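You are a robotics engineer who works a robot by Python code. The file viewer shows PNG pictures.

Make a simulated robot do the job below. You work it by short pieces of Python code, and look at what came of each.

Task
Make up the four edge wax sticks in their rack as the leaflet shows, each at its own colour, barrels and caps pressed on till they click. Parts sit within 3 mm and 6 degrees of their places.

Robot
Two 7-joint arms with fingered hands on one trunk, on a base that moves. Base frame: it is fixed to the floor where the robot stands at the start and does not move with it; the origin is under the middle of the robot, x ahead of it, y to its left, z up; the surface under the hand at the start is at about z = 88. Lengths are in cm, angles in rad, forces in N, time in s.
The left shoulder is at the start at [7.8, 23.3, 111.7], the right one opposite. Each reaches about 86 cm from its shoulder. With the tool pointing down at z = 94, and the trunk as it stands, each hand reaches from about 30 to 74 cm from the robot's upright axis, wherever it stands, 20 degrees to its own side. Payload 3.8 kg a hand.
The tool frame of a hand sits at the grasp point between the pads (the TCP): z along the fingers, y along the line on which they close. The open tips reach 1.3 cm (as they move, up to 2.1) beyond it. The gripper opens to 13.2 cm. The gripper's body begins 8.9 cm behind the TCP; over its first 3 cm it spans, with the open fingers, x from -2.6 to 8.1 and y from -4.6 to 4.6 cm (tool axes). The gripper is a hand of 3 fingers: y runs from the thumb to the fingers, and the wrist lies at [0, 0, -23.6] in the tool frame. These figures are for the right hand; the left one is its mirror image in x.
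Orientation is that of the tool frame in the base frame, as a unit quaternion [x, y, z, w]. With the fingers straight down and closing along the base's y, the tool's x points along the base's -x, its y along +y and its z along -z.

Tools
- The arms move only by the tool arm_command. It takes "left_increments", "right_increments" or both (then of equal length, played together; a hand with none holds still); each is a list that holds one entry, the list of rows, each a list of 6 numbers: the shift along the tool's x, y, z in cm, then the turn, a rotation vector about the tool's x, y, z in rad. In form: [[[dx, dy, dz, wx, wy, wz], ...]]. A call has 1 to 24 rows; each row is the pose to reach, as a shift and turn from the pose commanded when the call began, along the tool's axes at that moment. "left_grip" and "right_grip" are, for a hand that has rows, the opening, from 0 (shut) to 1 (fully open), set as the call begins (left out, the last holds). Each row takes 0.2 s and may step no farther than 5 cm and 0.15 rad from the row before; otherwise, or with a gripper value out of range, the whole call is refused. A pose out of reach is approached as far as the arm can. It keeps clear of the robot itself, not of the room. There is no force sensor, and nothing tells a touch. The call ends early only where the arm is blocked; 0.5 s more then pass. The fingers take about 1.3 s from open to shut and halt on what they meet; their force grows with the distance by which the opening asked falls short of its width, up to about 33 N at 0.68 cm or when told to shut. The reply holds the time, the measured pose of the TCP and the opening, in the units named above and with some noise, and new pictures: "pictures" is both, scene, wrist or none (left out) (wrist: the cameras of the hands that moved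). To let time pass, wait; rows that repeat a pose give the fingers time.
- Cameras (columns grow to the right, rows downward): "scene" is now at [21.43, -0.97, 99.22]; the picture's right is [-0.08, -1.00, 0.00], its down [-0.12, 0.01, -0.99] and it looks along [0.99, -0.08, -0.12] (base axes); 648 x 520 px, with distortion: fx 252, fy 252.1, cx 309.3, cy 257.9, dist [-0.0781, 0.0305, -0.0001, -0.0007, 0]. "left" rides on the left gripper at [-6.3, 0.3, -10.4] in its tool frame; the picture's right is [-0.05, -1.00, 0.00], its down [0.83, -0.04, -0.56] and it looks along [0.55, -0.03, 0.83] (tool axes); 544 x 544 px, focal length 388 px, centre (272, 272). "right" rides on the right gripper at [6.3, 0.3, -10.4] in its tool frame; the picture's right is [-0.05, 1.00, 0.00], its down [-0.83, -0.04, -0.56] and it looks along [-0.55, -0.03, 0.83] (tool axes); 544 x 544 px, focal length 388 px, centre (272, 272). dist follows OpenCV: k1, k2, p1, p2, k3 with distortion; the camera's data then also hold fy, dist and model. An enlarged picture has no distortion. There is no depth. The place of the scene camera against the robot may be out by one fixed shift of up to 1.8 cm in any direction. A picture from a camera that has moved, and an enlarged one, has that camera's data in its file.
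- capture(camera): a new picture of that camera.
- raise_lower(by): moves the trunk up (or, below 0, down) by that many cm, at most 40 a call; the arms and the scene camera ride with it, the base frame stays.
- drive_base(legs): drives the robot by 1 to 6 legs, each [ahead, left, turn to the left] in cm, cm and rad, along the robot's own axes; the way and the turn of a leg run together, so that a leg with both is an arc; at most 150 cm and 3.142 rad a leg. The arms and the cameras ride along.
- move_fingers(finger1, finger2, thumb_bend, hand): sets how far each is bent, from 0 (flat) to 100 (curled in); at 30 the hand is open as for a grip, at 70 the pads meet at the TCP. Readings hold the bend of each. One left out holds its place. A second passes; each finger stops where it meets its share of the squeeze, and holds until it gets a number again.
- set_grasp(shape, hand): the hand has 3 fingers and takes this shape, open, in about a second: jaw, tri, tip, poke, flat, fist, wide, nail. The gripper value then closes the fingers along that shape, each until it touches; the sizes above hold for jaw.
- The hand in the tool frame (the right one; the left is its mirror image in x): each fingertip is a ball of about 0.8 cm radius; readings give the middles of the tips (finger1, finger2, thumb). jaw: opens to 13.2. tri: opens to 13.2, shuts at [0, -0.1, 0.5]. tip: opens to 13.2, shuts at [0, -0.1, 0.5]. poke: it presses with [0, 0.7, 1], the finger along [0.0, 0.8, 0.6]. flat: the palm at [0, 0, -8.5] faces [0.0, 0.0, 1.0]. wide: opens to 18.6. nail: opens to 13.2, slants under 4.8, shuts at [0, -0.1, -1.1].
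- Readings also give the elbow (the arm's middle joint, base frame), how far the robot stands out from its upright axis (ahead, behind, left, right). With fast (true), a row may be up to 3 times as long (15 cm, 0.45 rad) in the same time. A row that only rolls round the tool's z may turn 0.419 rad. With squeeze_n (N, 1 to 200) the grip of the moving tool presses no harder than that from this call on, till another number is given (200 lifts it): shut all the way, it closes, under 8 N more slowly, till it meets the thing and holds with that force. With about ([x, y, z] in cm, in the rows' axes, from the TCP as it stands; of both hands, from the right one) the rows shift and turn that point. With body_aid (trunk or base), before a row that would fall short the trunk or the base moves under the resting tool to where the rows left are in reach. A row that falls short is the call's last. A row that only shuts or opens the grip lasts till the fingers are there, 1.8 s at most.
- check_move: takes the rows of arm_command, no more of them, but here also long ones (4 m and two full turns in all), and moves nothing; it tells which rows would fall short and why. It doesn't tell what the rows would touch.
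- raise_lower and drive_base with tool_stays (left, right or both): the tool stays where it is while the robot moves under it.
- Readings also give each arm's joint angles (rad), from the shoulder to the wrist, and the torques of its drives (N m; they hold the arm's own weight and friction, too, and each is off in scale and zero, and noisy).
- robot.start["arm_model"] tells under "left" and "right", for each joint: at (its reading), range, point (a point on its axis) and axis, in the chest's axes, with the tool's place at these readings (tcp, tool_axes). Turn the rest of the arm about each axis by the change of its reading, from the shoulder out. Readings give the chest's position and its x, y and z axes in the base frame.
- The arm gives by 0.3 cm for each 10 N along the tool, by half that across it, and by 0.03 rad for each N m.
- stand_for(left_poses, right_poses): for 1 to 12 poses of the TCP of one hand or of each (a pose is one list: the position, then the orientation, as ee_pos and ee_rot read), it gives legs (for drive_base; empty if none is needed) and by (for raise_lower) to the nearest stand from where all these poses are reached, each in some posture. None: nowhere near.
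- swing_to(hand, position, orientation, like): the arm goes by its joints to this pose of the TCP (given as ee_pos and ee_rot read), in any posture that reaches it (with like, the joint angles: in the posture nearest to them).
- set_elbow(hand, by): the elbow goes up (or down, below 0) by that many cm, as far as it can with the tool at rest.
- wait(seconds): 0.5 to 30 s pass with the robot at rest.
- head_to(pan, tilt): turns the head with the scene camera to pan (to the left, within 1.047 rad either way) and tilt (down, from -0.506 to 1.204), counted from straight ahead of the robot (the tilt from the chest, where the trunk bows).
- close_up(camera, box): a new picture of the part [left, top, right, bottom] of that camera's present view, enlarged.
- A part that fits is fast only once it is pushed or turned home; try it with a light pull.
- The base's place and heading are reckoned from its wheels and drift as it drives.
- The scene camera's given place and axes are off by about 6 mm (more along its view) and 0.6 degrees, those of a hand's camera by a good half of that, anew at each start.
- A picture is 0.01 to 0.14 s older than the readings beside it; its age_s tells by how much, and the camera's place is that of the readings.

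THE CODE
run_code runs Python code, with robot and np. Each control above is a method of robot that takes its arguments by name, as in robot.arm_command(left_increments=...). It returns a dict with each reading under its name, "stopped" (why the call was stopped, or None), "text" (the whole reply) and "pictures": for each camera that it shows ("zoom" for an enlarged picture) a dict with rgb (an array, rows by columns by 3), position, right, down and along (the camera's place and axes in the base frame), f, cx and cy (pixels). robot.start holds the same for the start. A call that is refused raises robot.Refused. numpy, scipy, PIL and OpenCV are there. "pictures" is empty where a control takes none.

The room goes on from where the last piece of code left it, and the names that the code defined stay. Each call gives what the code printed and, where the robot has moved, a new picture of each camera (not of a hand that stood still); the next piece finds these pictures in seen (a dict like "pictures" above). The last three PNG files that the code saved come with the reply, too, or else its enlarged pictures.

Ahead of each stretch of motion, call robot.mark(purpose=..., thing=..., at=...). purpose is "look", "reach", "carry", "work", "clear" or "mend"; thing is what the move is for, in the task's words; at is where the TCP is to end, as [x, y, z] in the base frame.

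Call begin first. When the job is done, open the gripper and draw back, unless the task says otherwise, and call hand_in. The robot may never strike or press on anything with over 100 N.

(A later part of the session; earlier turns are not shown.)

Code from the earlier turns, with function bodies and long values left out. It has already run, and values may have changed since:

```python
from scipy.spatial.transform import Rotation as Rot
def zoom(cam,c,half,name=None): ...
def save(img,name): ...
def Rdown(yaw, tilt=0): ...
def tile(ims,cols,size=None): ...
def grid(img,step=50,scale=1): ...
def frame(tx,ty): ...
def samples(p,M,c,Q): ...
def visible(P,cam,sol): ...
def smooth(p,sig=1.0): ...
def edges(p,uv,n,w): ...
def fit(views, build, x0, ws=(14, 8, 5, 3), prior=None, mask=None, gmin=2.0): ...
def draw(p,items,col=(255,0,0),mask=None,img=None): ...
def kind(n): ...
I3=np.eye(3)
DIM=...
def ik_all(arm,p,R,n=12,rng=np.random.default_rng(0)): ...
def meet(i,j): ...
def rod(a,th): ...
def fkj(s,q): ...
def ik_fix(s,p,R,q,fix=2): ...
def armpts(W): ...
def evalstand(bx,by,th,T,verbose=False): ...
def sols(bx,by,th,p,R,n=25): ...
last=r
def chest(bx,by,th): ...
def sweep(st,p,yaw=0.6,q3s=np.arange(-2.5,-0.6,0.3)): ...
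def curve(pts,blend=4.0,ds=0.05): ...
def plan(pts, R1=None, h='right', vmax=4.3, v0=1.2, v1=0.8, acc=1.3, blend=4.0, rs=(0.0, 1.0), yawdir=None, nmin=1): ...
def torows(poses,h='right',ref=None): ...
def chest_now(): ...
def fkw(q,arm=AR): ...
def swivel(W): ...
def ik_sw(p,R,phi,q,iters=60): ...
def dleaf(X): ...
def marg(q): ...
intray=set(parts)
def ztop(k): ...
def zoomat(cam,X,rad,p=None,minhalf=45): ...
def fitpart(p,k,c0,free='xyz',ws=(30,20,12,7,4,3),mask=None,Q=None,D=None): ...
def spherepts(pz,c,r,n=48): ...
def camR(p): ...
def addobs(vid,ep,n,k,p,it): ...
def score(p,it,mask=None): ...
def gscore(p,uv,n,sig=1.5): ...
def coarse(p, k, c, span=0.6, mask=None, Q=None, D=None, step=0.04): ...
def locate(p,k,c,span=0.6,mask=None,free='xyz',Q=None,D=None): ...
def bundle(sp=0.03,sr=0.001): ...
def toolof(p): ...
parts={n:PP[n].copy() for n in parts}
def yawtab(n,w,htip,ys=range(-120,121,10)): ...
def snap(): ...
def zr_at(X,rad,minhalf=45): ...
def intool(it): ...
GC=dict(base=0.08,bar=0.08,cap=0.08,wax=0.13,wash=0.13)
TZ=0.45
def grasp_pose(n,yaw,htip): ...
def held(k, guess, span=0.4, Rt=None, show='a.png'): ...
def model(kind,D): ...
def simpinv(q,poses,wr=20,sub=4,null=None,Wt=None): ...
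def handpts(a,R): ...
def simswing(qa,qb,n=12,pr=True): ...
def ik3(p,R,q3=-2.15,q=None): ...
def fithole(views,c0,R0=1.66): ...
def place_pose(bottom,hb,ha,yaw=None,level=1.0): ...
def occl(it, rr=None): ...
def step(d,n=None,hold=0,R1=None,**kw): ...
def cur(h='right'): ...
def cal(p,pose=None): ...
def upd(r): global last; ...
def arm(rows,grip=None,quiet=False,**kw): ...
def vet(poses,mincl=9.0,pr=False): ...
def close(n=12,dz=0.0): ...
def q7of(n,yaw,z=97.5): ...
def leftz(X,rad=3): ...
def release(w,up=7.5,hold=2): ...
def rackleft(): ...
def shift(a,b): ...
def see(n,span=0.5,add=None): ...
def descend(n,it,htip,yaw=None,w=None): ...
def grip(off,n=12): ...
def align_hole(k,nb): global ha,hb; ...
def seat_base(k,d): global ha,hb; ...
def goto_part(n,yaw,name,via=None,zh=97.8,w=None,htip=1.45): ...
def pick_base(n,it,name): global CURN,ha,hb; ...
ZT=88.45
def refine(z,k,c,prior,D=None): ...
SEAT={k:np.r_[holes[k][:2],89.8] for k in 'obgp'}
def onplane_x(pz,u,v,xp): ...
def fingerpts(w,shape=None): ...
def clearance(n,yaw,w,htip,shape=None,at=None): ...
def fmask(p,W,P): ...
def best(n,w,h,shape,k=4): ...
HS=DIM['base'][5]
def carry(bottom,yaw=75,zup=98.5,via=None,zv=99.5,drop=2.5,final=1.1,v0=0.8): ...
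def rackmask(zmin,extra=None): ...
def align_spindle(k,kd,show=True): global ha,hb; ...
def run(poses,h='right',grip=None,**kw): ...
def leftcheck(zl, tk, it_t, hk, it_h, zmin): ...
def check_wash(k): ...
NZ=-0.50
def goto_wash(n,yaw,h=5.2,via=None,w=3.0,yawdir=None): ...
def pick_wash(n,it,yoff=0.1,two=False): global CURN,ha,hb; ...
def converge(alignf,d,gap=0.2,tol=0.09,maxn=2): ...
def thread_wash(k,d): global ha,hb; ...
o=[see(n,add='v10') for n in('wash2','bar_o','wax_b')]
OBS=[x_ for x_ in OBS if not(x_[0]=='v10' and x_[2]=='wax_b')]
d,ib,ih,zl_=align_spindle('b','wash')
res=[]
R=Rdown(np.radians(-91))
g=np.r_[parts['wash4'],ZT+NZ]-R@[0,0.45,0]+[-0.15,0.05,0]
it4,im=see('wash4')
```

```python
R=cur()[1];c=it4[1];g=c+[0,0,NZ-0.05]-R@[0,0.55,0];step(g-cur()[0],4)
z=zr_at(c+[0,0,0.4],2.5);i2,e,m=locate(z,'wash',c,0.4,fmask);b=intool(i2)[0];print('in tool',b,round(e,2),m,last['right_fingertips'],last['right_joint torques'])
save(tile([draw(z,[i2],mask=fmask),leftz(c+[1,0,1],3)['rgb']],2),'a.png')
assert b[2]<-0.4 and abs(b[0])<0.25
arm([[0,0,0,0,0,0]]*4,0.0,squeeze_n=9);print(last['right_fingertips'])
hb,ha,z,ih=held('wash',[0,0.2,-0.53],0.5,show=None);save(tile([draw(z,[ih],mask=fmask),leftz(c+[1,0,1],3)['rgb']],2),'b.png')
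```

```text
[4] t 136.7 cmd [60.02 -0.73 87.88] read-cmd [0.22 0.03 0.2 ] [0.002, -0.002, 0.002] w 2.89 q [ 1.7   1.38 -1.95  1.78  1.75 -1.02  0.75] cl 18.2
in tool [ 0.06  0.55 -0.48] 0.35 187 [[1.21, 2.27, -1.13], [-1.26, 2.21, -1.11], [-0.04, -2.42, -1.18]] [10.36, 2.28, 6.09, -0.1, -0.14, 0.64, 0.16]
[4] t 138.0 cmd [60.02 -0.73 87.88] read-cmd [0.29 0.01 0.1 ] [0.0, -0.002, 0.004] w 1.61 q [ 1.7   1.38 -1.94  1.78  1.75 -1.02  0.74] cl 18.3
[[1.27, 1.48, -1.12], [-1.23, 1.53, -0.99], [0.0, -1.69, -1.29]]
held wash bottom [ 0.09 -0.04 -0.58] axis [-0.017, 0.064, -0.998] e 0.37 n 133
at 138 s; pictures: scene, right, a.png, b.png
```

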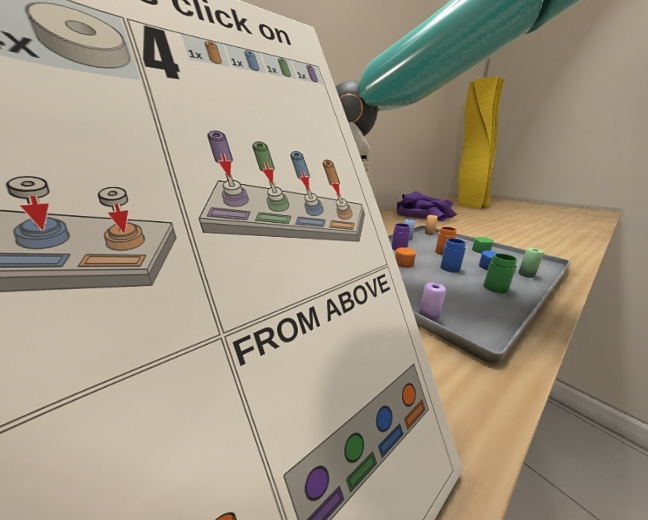

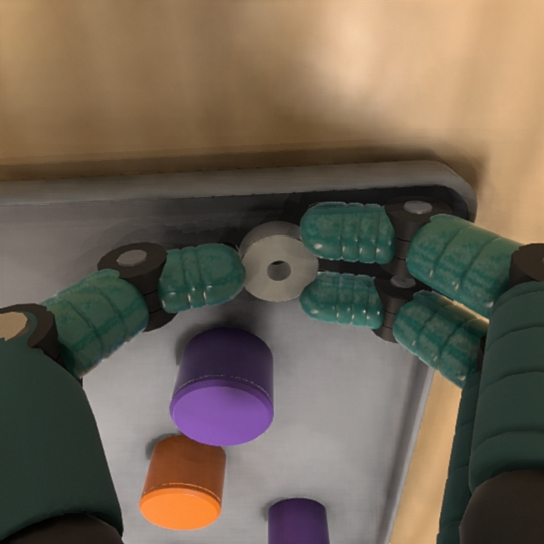

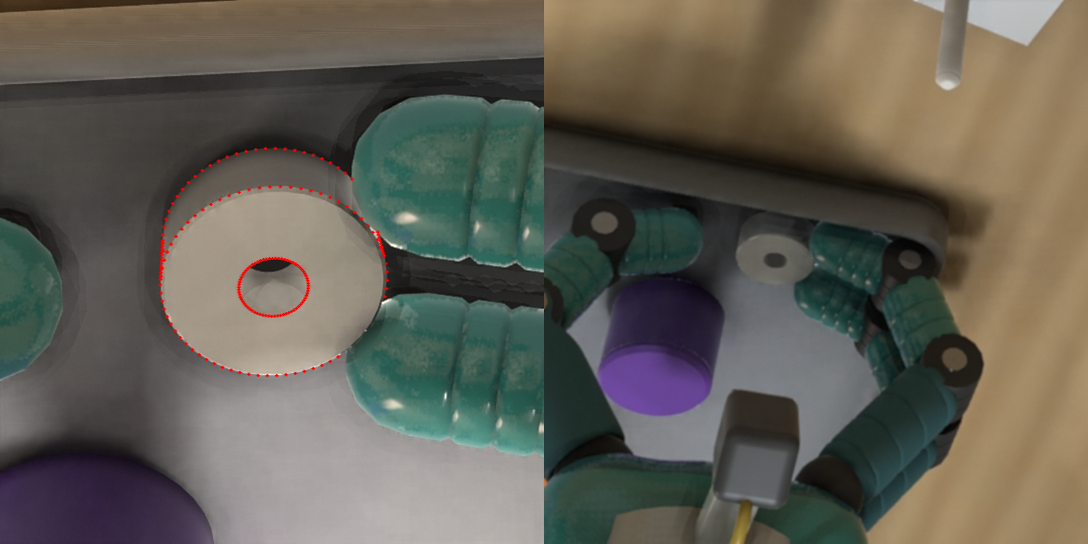

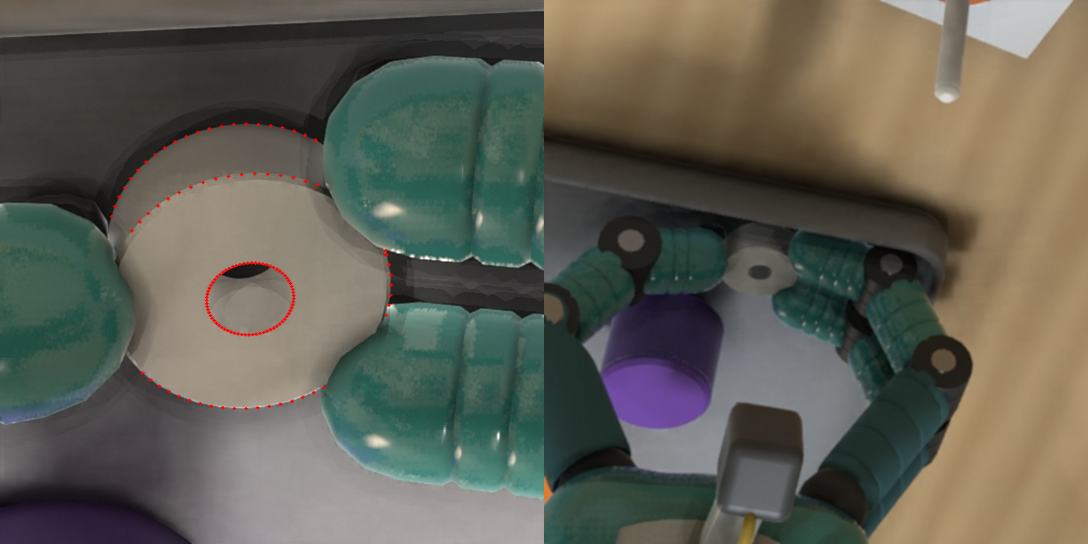

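```python
CURN='washer';robot.mark(purpose='carry',thing='washer',at=[float(v) for v in SEAT['o']+[0,0,2]])
run(plan([cur()[0]+[0,0,3]],vmax=0.9,v0=0.5,v1=0.9,acc=0.3))
hb,ha,z,ih=held('wash',hb,0.25,show=None);assert 1.2<last['right_grip_width']<1.9 and abs(ha[2])>0.985
intray.discard('wash4')
carry(SEAT['o']+[-0.16,0.02,HS+0.6],yaw=-105,final=4.3,via=[],zup=96.5,drop=1.8)
d,ib,ih,zl_=align_spindle('o','wash')
assert np.hypot(*d[:2])<0.4
thread_wash('o',d)
def bestq(n,w,h,lo=-180,hi=180,step=10):
    print(n,' '.join(f'{y}:{clearance(n,np.radians(y),w,h,"jaw")[0]:.1f}' for y in range(lo,hi,step)),'q7@60',q7of(n,60)[6].round(2))
for n in('wax_p','wax_g','wax_b','wax_o'):bestq(n,3.2,3.4,-150,100,15)
```

```text
[4] t 139.3 cmd [60.02 -0.73 90.88] read-cmd [ 0.23 -0.03 -0.  ] [0.001, -0.001, 0.002] w 1.5 q [ 1.74  1.42 -1.92  1.8   1.78 -1.09  0.73] cl 18.1
held wash bottom [ 0.08 -0.03 -0.53] axis [-0.002, 0.071, -0.997] e 0.33 n 125
[9] t 141.6 cmd [62.66 15.32 96.  ] read-cmd [0.11 0.02 0.08] [-0.001, -0.0, 0.008] w 1.5 q [ 1.93  1.08 -1.87  1.79  1.8  -1.14  1.34] cl 12.0
held wash bottom [ 0.06 -0.04 -0.51] axis [-0.006, 0.072, -0.997] e 0.31 n 132
base [62.65 15.44 89.65] 0.49 235
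held [62.61 15.4  96.5 ] [0.0, -0.004, 1.0] delta to tip [ 0.05  0.04 -0.74]
[5] t 142.8 cmd [62.71 15.36 94.06] read-cmd [ 0.2  -0.03  0.01] [-0.002, -0.001, 0.008] w 1.5 q [ 1.89  1.06 -1.88  1.78  1.77 -1.11  1.35] cl 11.1
held wash bottom [ 0.06 -0.06 -0.49] axis [-0.009, 0.025, -1.0] e 0.26 n 118
Traceback (most recent call last):
  File "code70", line 8, in <module>
    thread_wash('o',d)
    ~~~~~~~~~~~^^^^^^^
  File "code65", line 12, in thread_wash
    assert np.linalg.norm(b2-hb)<0.12 and np.linalg.norm(a2-ha)<0.04,'washer shifted'
           ^^^^^^^^^^^^^^^^^^^^^^^^^^^^^^^^^^^^^^^^^^^^^^^^^^^^^^^^^
AssertionError: washer shifted
at 143 s; pictures: scene, right, a.png, c.png
```

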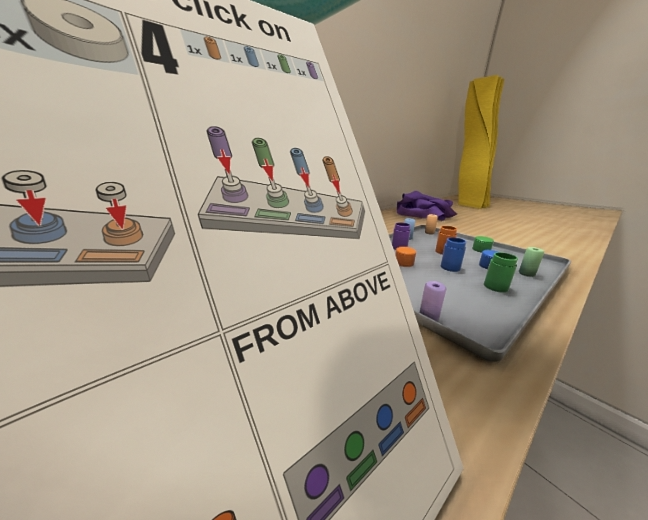

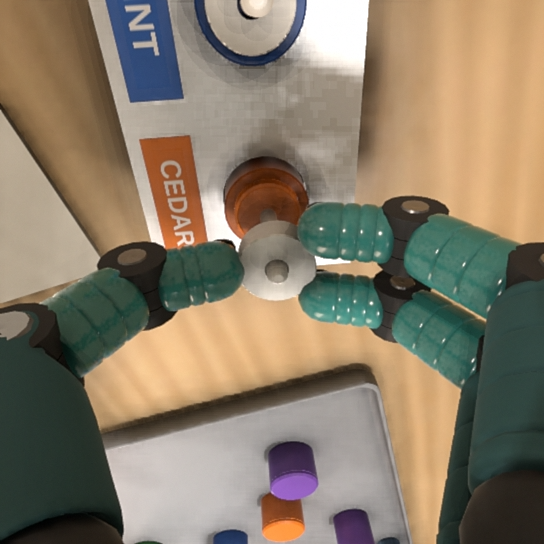

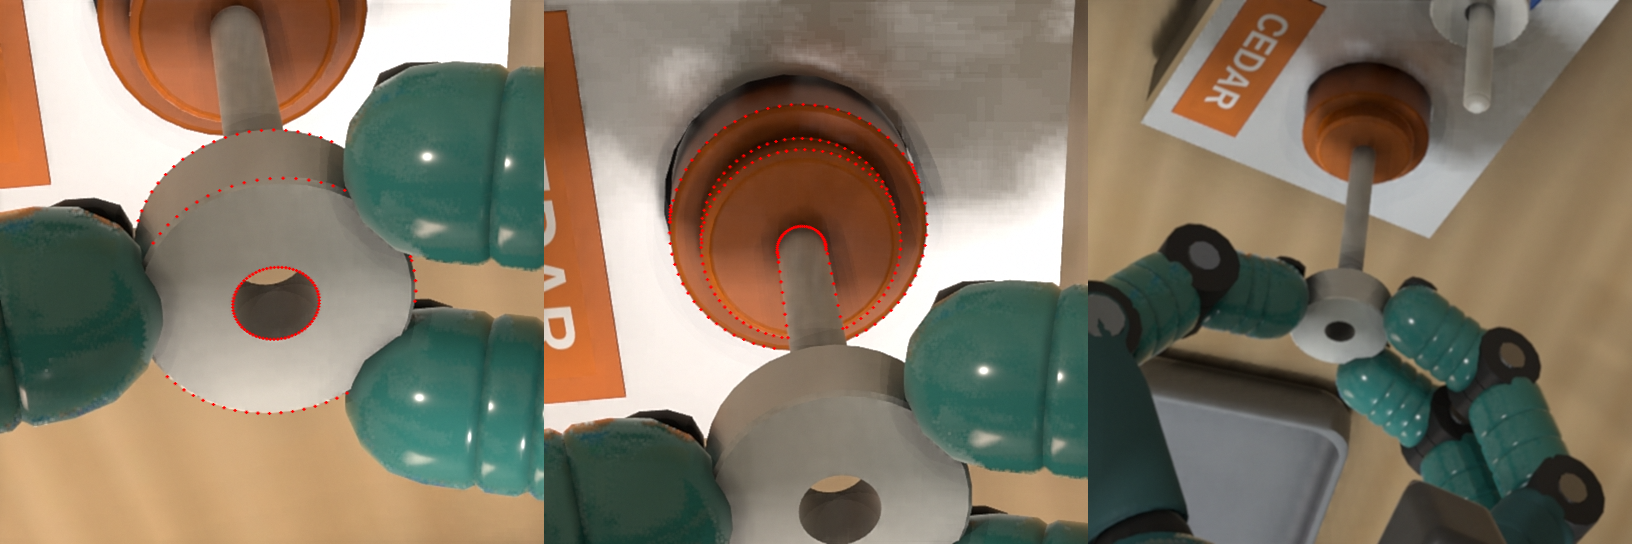

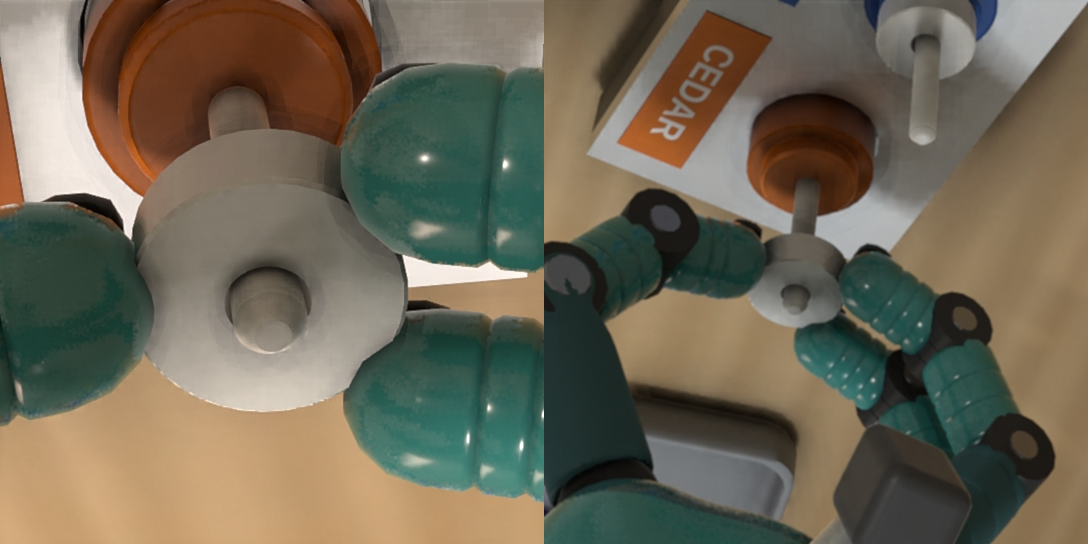

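```python
step([0,0,-2.4],4)
release(3.0,6.2)
it=check_wash('o');assert it[1][2]<92.25
def bestq(n,w,h,lo=-180,hi=180,step=10):
    print(n,' '.join(f'{y}:{clearance(n,np.radians(y),w,h,"jaw")[0]:.1f}' for y in range(lo,hi,step)),'q7@60',q7of(n,60)[6].round(2))
for n in('wax_p','wax_g','wax_b','wax_o'):bestq(n,3.2,3.4,-150,100,15)
L=robot.capture(camera='left')['pictures']['left'];save(zoomat('left',np.array([65,24.7,92]),11,L)['rgb'],'a.png')
```

```text
[4] t 144.0 cmd [62.71 15.36 91.66] read-cmd [ 0.21 -0.14  0.05] [-0.001, -0.001, 0.009] w 1.5 q [ 1.85  1.05 -1.89  1.78  1.73 -1.07  1.37] cl 10.1
[6] t 146.4 cmd [62.71 15.36 97.86] read-cmd [ 0.17 -0.1   0.02] [0.001, -0.002, 0.008] w 2.94 q [ 1.96  1.1  -1.85  1.78  1.83 -1.18  1.32] cl 12.9
washer on o [62.52 15.57 91.94] 0.22 189
wax_p -150:1.6 -135:1.6 -120:1.6 -105:1.6 -90:1.6 -75:1.6 -60:1.6 -45:1.6 -30:1.6 -15:1.6 0:1.6 15:1.6 30:1.6 45:1.6 60:1.6 75:1.6 90:1.6 q7@60 -1.64
wax_g -150:1.7 -135:1.1 -120:0.7 -105:0.5 -90:0.6 -75:0.9 -60:0.7 -45:0.5 -30:0.7 -15:1.0 0:1.5 15:2.1 30:2.0 45:1.9 60:1.6 75:1.0 90:0.7 q7@60 -2.54
wax_b -150:1.1 -135:1.6 -120:1.6 -105:1.6 -90:1.5 -75:1.6 -60:1.6 -45:1.6 -30:1.5 -15:1.2 0:0.8 15:0.9 30:0.8 45:0.9 60:1.4 75:1.6 90:1.6 q7@60 -2.72
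wax_o -150:1.5 -135:1.6 -120:1.6 -105:1.6 -90:1.7 -75:1.6 -60:1.6 -45:1.6 -30:1.6 -15:1.5 0:1.5 15:1.5 30:1.6 45:1.6 60:1.7 75:1.6 90:1.6 q7@60 -3.01
at 146 s; pictures: scene, right, b.png, a.png
```

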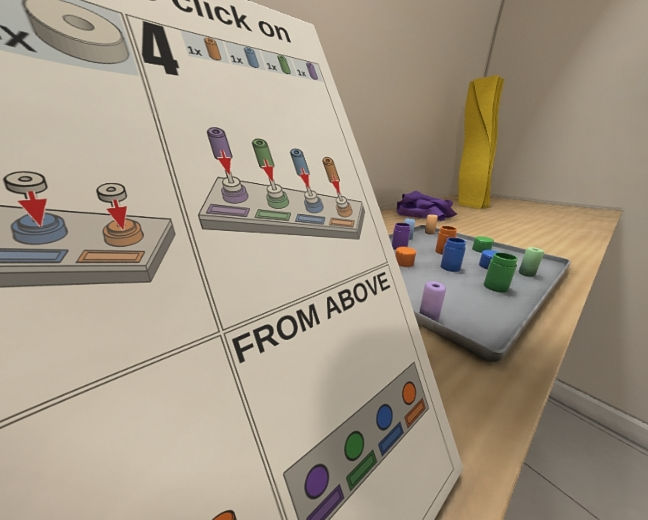

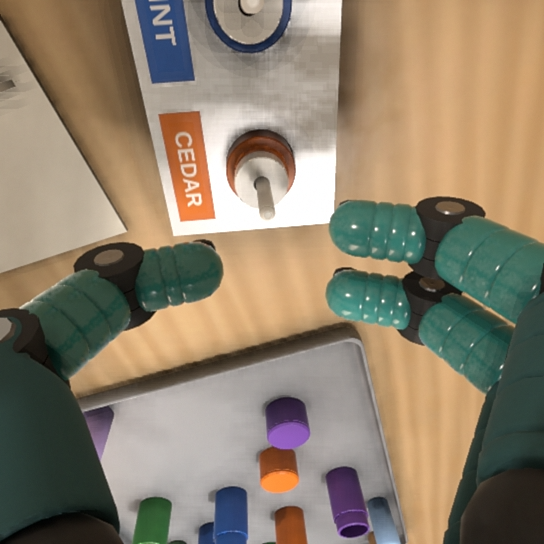

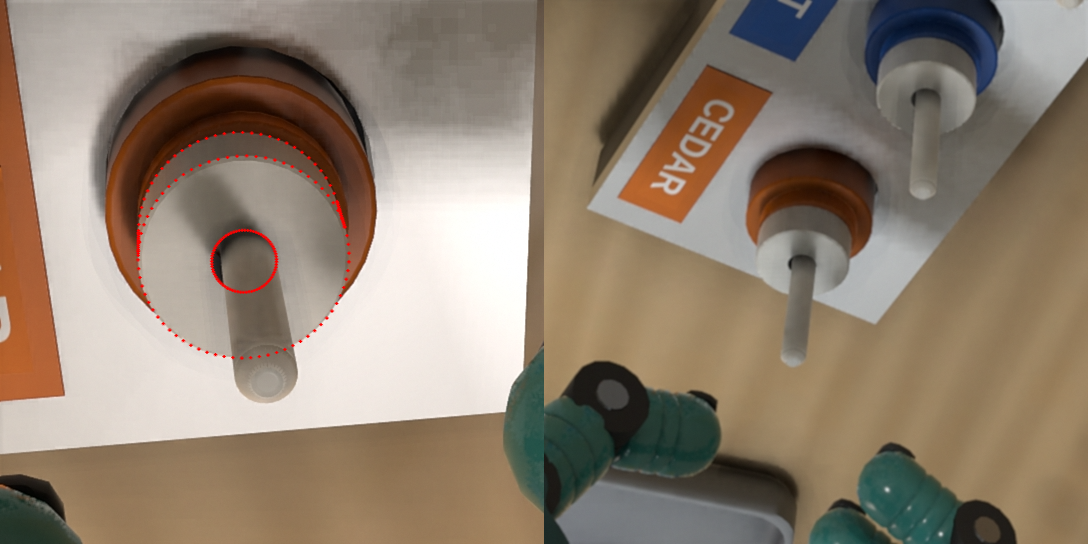

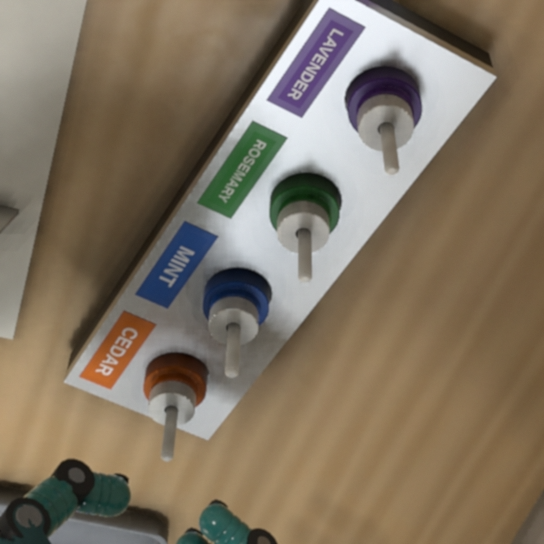

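```python
def handpts(a,R):
    P=np.array([(0,0,0,2.8),(0,5.5,-4,2.0),(0,-5.5,-4,1.5),(0,0,-11,5.2),(7.3,0,-11.5,2.8),(0,0,-17,4.5),(0,0,-23.6,4.8)]);return a+P[:,:3]@R.T,P[:,3]
def goto(n,yaw,name,htip,h,w,via=None,off=(-0.12,0.05,0),zv=100.0):
    g,R=grasp_pose(n,yaw,htip);g=g+off;robot.mark(purpose='reach',thing=name,at=[float(v) for v in g]);p0=cur()[0]
    via=[[63.0,min(7,p0[1]-8),max(zv,p0[2])]] if via is None else via
    pts=via+[g+[0,0,h+2.0],g+[0,0,h]];L=curve([p0]+pts,4)[1][-1]
    return run(plan(pts,R,blend=[9]*len(via)+[2.5],rs=(0.06,1-3/L),v0=1.6,v1=0.8),grip=w/13.2 if abs(w-last['right_grip_width'])>0.4 else None)
robot.mark(purpose='reach',thing='lilac wax',at=[44.6,0.3,92.1])
r=upd(robot.set_grasp(shape='jaw',hand='right'));SHAPE='jaw'
goto('wax_p',-135,'lilac wax',3.2,4.0,3.3,via=[[59,2,98.5]])
it,im=see('wax_p');z=zr_at(it[1]+[0,0,2.1],2.4);x_=refine(z,'wax',it[1],[.2,.05,.05]);zwx1=z
save(tile([im,z['rgb'],zoom('scene',(434,295),54)['rgb']],3,544),'a.png')
```

```text
[10] t 149.7 cmd [44.39  0.49 96.1 ] read-cmd [ 0.08  0.   -0.03] [-0.002, -0.003, 0.005] w 3.26 q [ 1.91  1.82 -1.94  2.43  1.64 -1.22  1.78] cl 15.5
wax_p [44.5   0.31 88.45] d [-0.1  -0.04  0.  ] e 0.35 n 194
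wax [44.5, 0.309, 88.503, 4.223, 0.371, 0.989] 0.3 188
at 150 s; pictures: scene, right, a.png
```

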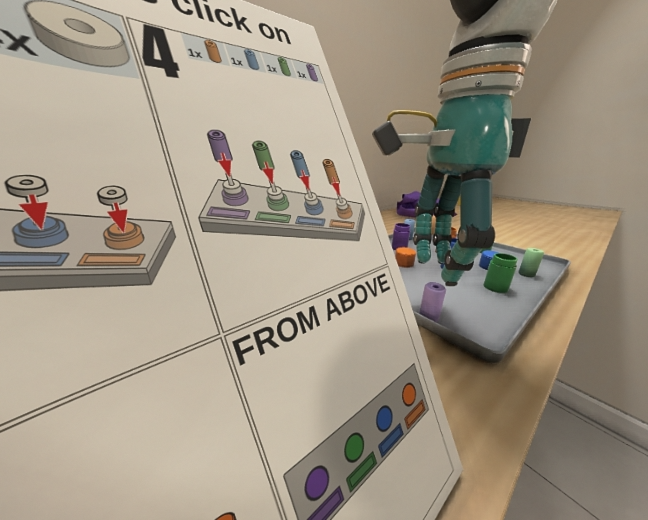

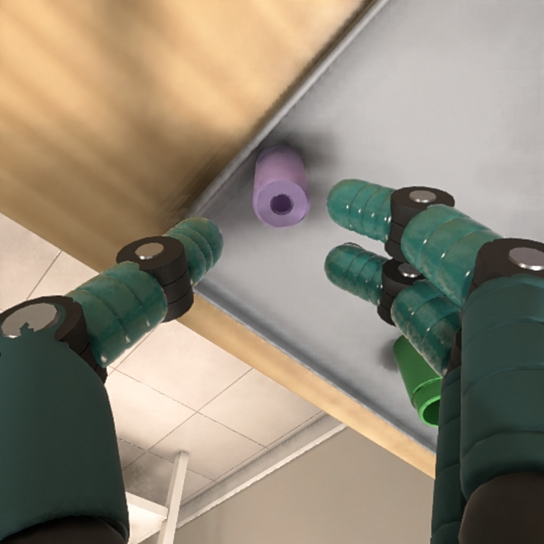

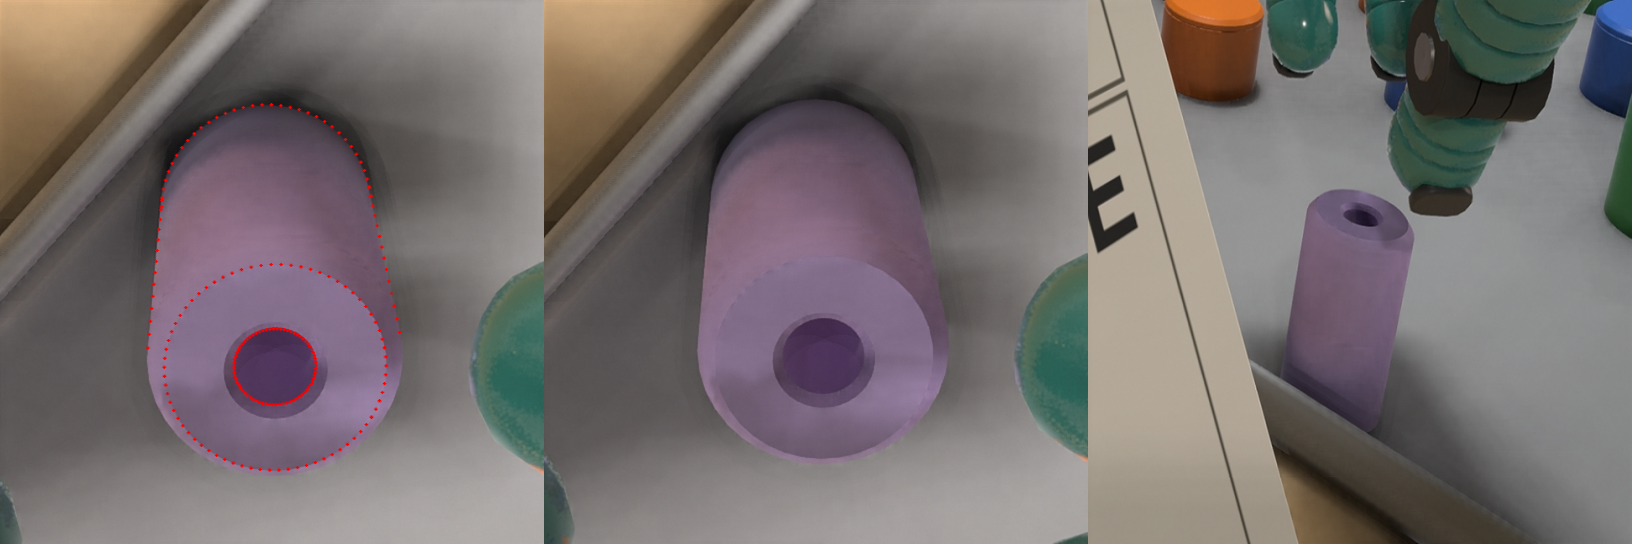

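```python
_model0=model
def model(kind,D):
    if kind=='wax':
        R,H,ri,rt=D
        return [(R,0.05),(rt,H),(ri,H-0.09),(ri+0.095,H)],[(R,0.1,H-0.3)],[(ri,R,0,H-0.25),(ri,1.05,H-0.25,H-0.09),(ri+0.1,rt,H-0.09,H)]
    return _model0(kind,D)
DIM['wax']=[1.145,4.22,0.37,0.989]
off,im,e=descend('wax_p',it,3.2)
c=cur()[0]+cur()[1]@(off+[0,GC['wax'],3.2+TZ]);z=zr_at(c+[0,0,2.1],2.4);x_=refine(z,'wax',c,[.2,.05,.05])
it0,e0,m0=locate(z,'wax',c,0.2,fmask,'all');print('free tilt when upright',it0[1],it0[2][:,2].round(3).tolist())
assert abs(off).max()<0.4
off[2]=0;grip(off,8)
hb,ha,z,ih=held('wax',[0,0.1,3.62],0.3,show=None);save(tile([im,draw(z,[ih],mask=fmask),zoom('scene',(434,295),54)['rgb']],3,544),'a.png')
```

```text
[4] t 150.9 cmd [44.41  0.4  92.1 ] read-cmd [ 0.2  -0.27  0.08] [-0.002, -0.002, 0.005] w 3.25 q [ 1.81  1.75 -2.    2.4   1.52 -1.11  1.82] cl 14.7
in tool [ 0.06 -0.03  3.54] e 0.28 n 254
wax [44.425, 0.456, 88.529, 4.246, 0.369, 0.986] 0.21 249
free tilt when upright [44.42  0.46 88.53] [-0.001, -0.004, 1.0]
trim [ 0.   -0.16  0.  ]
closed t 152.8 w 1.36 [[1.16, 1.49, 0.48], [-1.15, 1.7, 0.56], [0.06, -1.47, 0.4]]
held wax bottom [-0.16  0.17  3.65] axis [0.012, 0.032, -0.999] e 0.31 n 219
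at 153 s; pictures: scene, right, a.png
```

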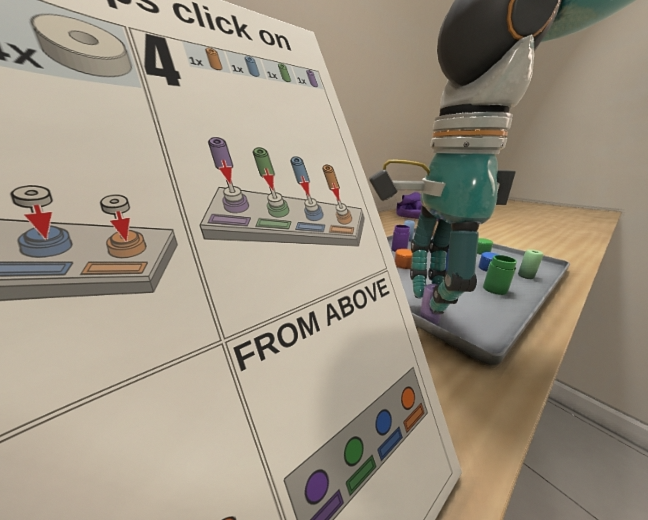

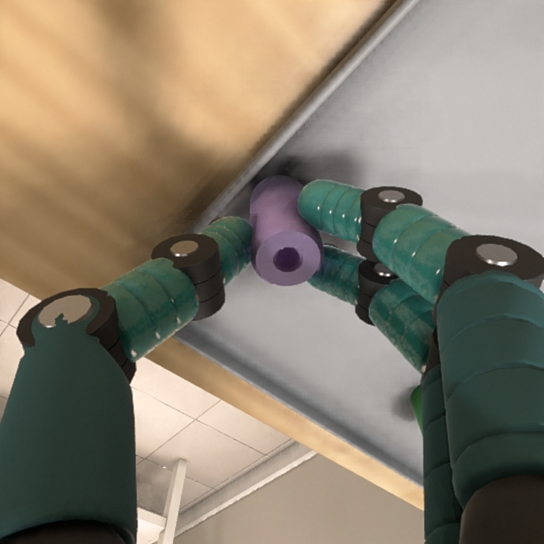

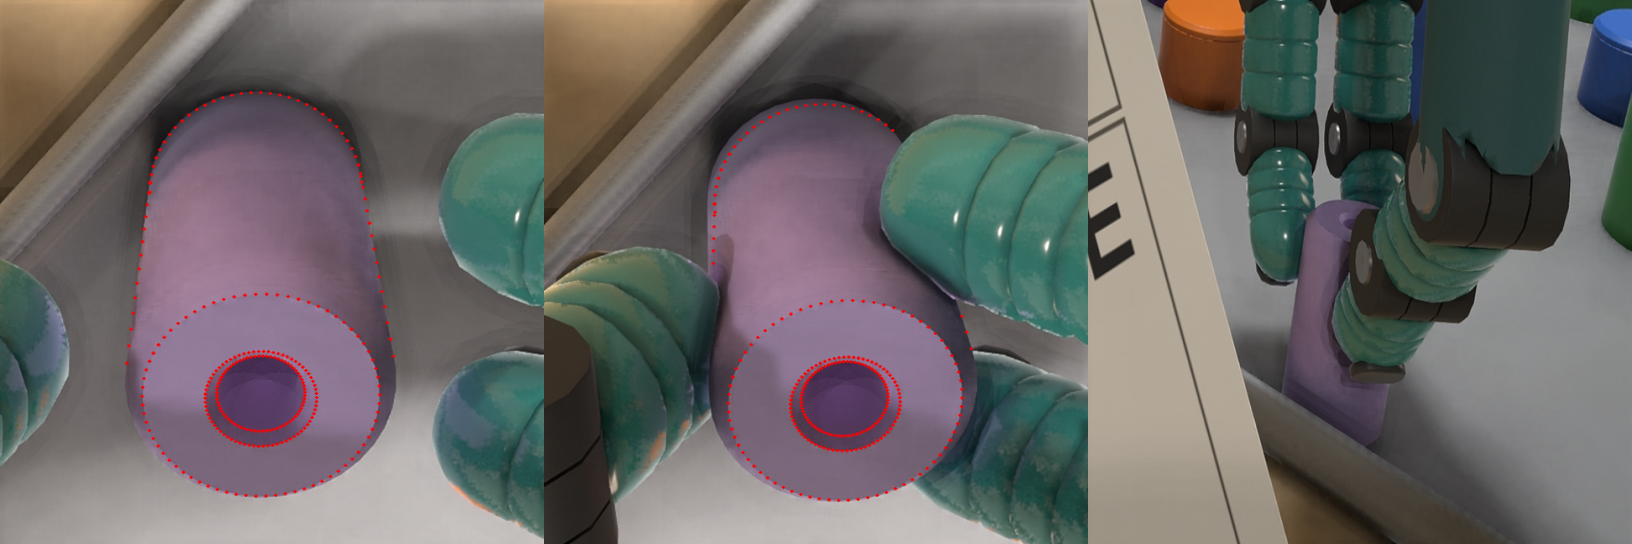

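```python
DIM['wax']=[1.145,4.24,0.37,0.987]
def escore(p,it,mask):
    uv,n=score(p,it,mask);s,g=edges(p,uv,n,3);return float(np.mean(np.minimum(g,12)*np.exp(-0.5*(s/0.9)**2)))
def held(k,guess,span=0.3,show='a.png',ax=None):
    p,R=cur();c=p+R@np.array(guess);H_=ztop(k)
    Q0=I3 if ax is None else Rot.from_rotvec(np.cross([0,0,1.],R@ax)).as_matrix()
    z=zr_at(c+Q0[:,2]*H_*0.45,max(2.0,H_*0.55));c1=coarse(z,k,c,span,fmask,Q0);best=None
    it1,_,_=fitpart(z,k,c1,'xyz',ws=(8,5),mask=fmask,Q=Q0);top=it1[1]+Q0[:,2]*H_
    for tx,ty in ([(0,0),(.03,0),(-.03,0),(0,.03),(0,-.03)] if k in('wax','bar','cap') else [(0,0)]):
        Q=frame(tx,ty)@Q0;it,e,m=fitpart(z,k,top-Q[:,2]*H_,'all',ws=(10,7,5,3),mask=fmask,Q=Q);s=escore(z,it,fmask)
        if best is None or s>best[0]:best=(s,it,e,m)
    s,it,e,m=best;b,a=intool(it);print('held',k,'bottom',b,'axis',np.round(a,3).tolist(),'e %.2f n %d s %.1f'%(e,m,s))
    if show:save(draw(z,[it],mask=fmask),show)
    return b,a,z,it
hb,ha,z,ih=held('wax',hb,0.2,show='b.png',ax=ha)
intray.discard('wax_p');CURN='lilac wax';SOFF=np.array([-0.15,0.02,-0.05])
def align_wax(k):
    global hb,ha
    hb,ha,z,ih=held('wax',hb,0.2,show=None,ax=ha);c=SEAT[k]+SOFF
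    zs_=zr_at(c+[0,0,2.8],2.3);mk=occl(ih,True)
    iw,e,m=locate(zs_,'wash',c+[0,0,2.09],0.4,lambda p,W,P:mk(p,W,P)&visible(W-c,np.array(p['position'])-c,[(0,0.4,2.9,6.2)]))
    wsol=[(0,1.2,0,0.9)];mb=lambda p,W,P:mk(p,W,P)&(W[:,2]>c[2]+0.8)&visible(W-iw[1],np.array(p['position'])-iw[1],wsol)
    ib,e2,m2=locate(zs_,'base',iw[1]-[0,0,2.09],0.2,mb)
    print('washer',iw[1],round(e,2),m,'base',ib[1],round(e2,2),m2)
    d=ib[1]+[0,0,HS]-ih[1];print('held',ih[1],np.round(ih[2][:,2],3).tolist(),'delta to tip',d)
    save(tile([draw(z,[ih],mask=fmask),draw(zs_,[ib],mask=mb),leftz(ib[1]+[0,0,HS],2)['rgb']],3),'a.png');return d,ib,ih
carry(SEAT['p']+SOFF+[0,0,HS+0.7],yaw=-105,zup=99,via=[[61,2,102]],drop=2.0,final=3.8)
d,ib,ih=align_wax('p')
```

```text
held wax bottom [-0.09  0.1   3.63] axis [-0.001, 0.049, -0.999] e 0.19 n 232 s 8.4
[17] t 156.6 cmd [ 67.08  34.16 100.19] read-cmd [ 0.16  0.11 -0.08] [-0.002, -0.003, 0.005] w 1.43 q [ 1.98  0.52 -1.75  1.19  1.99 -1.32  1.32] cl 15.0
held wax bottom [-0.03  0.16  3.61] axis [-0.023, 0.026, -0.999] e 0.17 n 244 s 9.9
washer [67.33 34.05 92.12] 0.18 129 base [67.35 34.12 89.68] 0.87 120
held [67.4  34.04 96.59] [-0.028, -0.016, 0.999] delta to tip [-0.05  0.08 -0.79]
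at 157 s; pictures: scene, right, b.png, a.png
```

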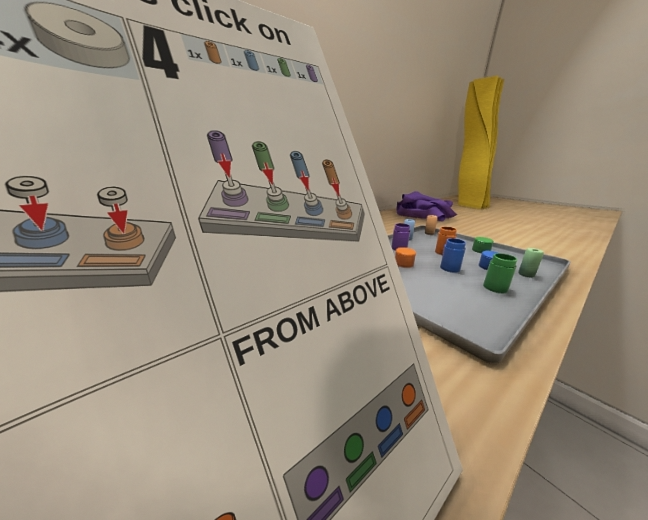

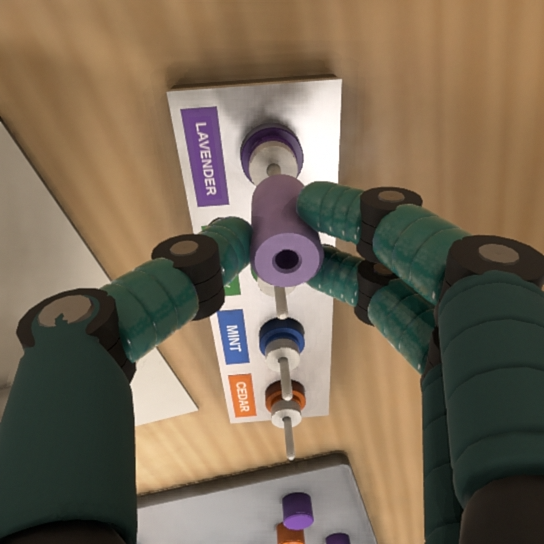

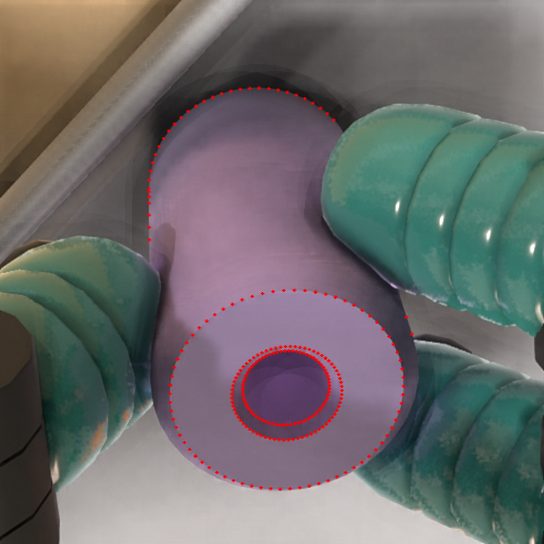

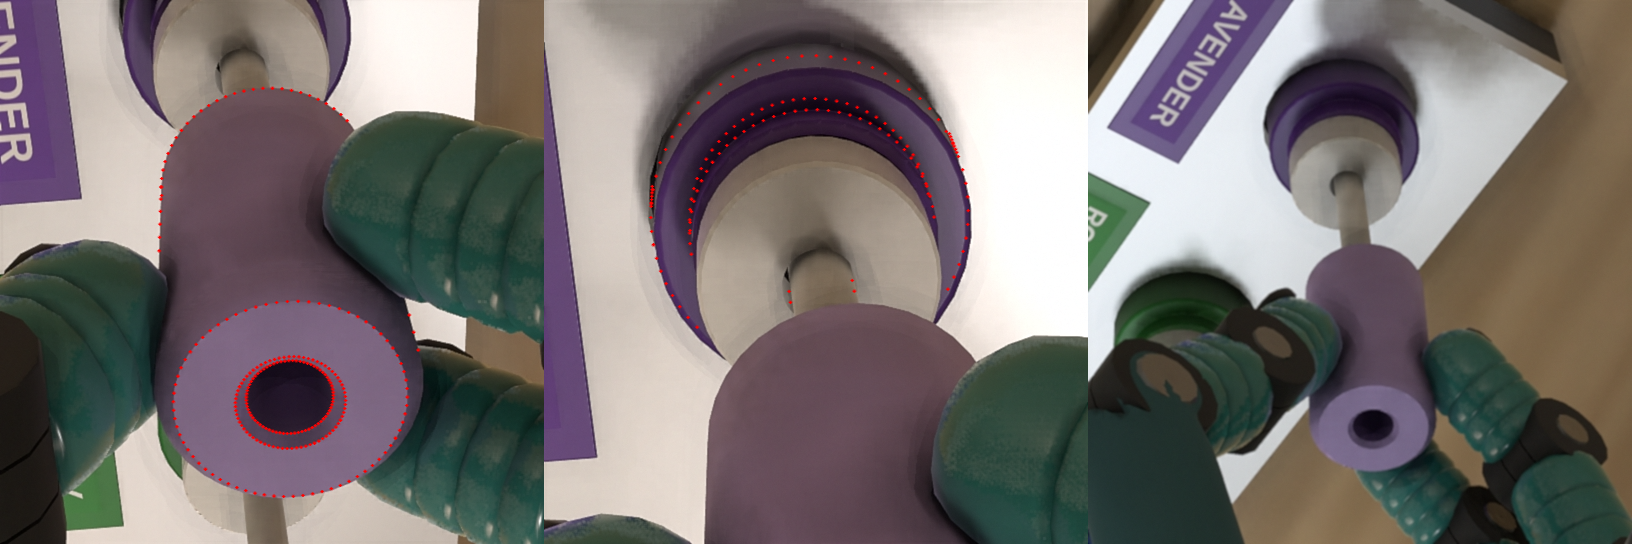

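```python
def align_wax(k):
    global hb,ha
    hb,ha,z,ih=held('wax',hb,0.2,show=None,ax=ha);c=SEAT[k]+SOFF
    zs_=zr_at(c+[0,0,2.8],2.3);mk=occl(ih,True);mw=lambda p,W,P:mk(p,W,P)&visible(W-c,np.array(p['position'])-c,[(0,0.4,2.9,6.2)])
    iw,e,m=locate(zs_,'wash',c+[0,0,2.15],0.4,mw)
    d=iw[1]+[0,0,HS-2.09-0.08]-ih[1];print('washer',iw[1],round(e,2),m,'held',ih[1],np.round(ih[2][:,2],3).tolist(),'delta to tip',d)
    save(tile([draw(z,[ih],mask=fmask),draw(zs_,[iw],mask=mw),leftz(iw[1]+[0,0,4],2)['rgb']],3),'a.png');assert e<0.6 and m>70;return d,iw,ih
def lower_held(d,dz,n):
    p,R=cur();bot=p+R@hb;g,Rg=place_pose(bot+[d[0],d[1],dz],hb,ha,None,1.0);ps=[];rv=Rot.from_matrix(Rg@R.T).as_rotvec()
    for i in range(1,n+1):
        f=min(1,i/max(1,n//3));Ri=Rot.from_rotvec(rv*f).as_matrix()@R;ps.append((bot+[d[0]*f,d[1]*f,dz*i/n]-Ri@hb,Ri))
    return run(ps)
def check_wax(k):
    c=SEAT[k]+SOFF+[0,0,3.0];z=zr_at(c+[0,0,2],2.8);it,e,m=locate(z,'wax',c,0.4,fmask);print('wax on',k,it[1],round(e,2),m)
    save(tile([draw(z,[it],mask=fmask),leftz(c+[0,0,1],2)['rgb']],2),'b.png');return it
def thread_wax(k,d):
    global hb,ha
    d=converge(lambda:align_wax(k),d,gap=0.3,tol=0.16);assert np.hypot(*d[:2])<0.2
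    lower_held(d,d[2]-1.0,6)
    b2,a2,z,ih2=held('wax',hb,0.2,show=None,ax=ha);save(tile([z['rgb'],leftz(SEAT[k]+[0,0,5],2)['rgb']],2),'c.png')
    assert abs(b2[2]-hb[2])<0.1 and np.linalg.norm(a2-ha)<0.06,'wax shifted'
    step([0,0,-(HS-2.09-0.86-0.08-1.0-0.1)],4)
    b2,a2,z,ih2=held('wax',hb,0.2,show=None,ax=ha)
    release(3.3,3.6)
    it=check_wax(k);assert it[1][2]<93.1
d,iw,ih=align_wax('p')
thread_wax('p',d)
```

```text
held wax bottom [-0.03  0.16  3.61] axis [-0.023, 0.026, -0.999] e 0.19 n 243 s 9.9
washer [67.33 34.05 92.12] 0.17 130 held [67.4  34.04 96.59] [-0.028, -0.016, 0.999] delta to tip [-0.07  0.01 -0.52]
[6] t 158.1 cmd [67.11 34.23 98.67] read-cmd [0.17 0.02 0.05] [-0.002, -0.003, 0.003] w 1.43 q [ 1.95  0.49 -1.75  1.14  1.99 -1.33  1.3 ] cl 13.9
held wax bottom [-0.03  0.16  3.61] axis [-0.024, 0.026, -0.999] e 0.19 n 243 s 9.5
[4] t 159.2 cmd [67.11 34.23 96.68] read-cmd [0.21 0.05 0.1 ] [-0.001, -0.003, 0.004] w 1.43 q [ 1.92  0.48 -1.76  1.14  1.97 -1.31  1.3 ] cl 12.7
held wax bottom [-0.02  0.16  3.6 ] axis [-0.025, 0.026, -0.999] e 0.17 n 240 s 9.6
[5] t 161.5 cmd [ 67.11  34.23 100.28] read-cmd [ 0.16  0.1  -0.09] [-0.0, -0.003, 0.004] w 3.18 q [ 1.96  0.5  -1.72  1.13  1.99 -1.37  1.29] cl 14.5
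wax on p [67.33 33.91 92.84] 0.25 261
at 162 s; pictures: scene, right, a.png, c.png, b.png
```

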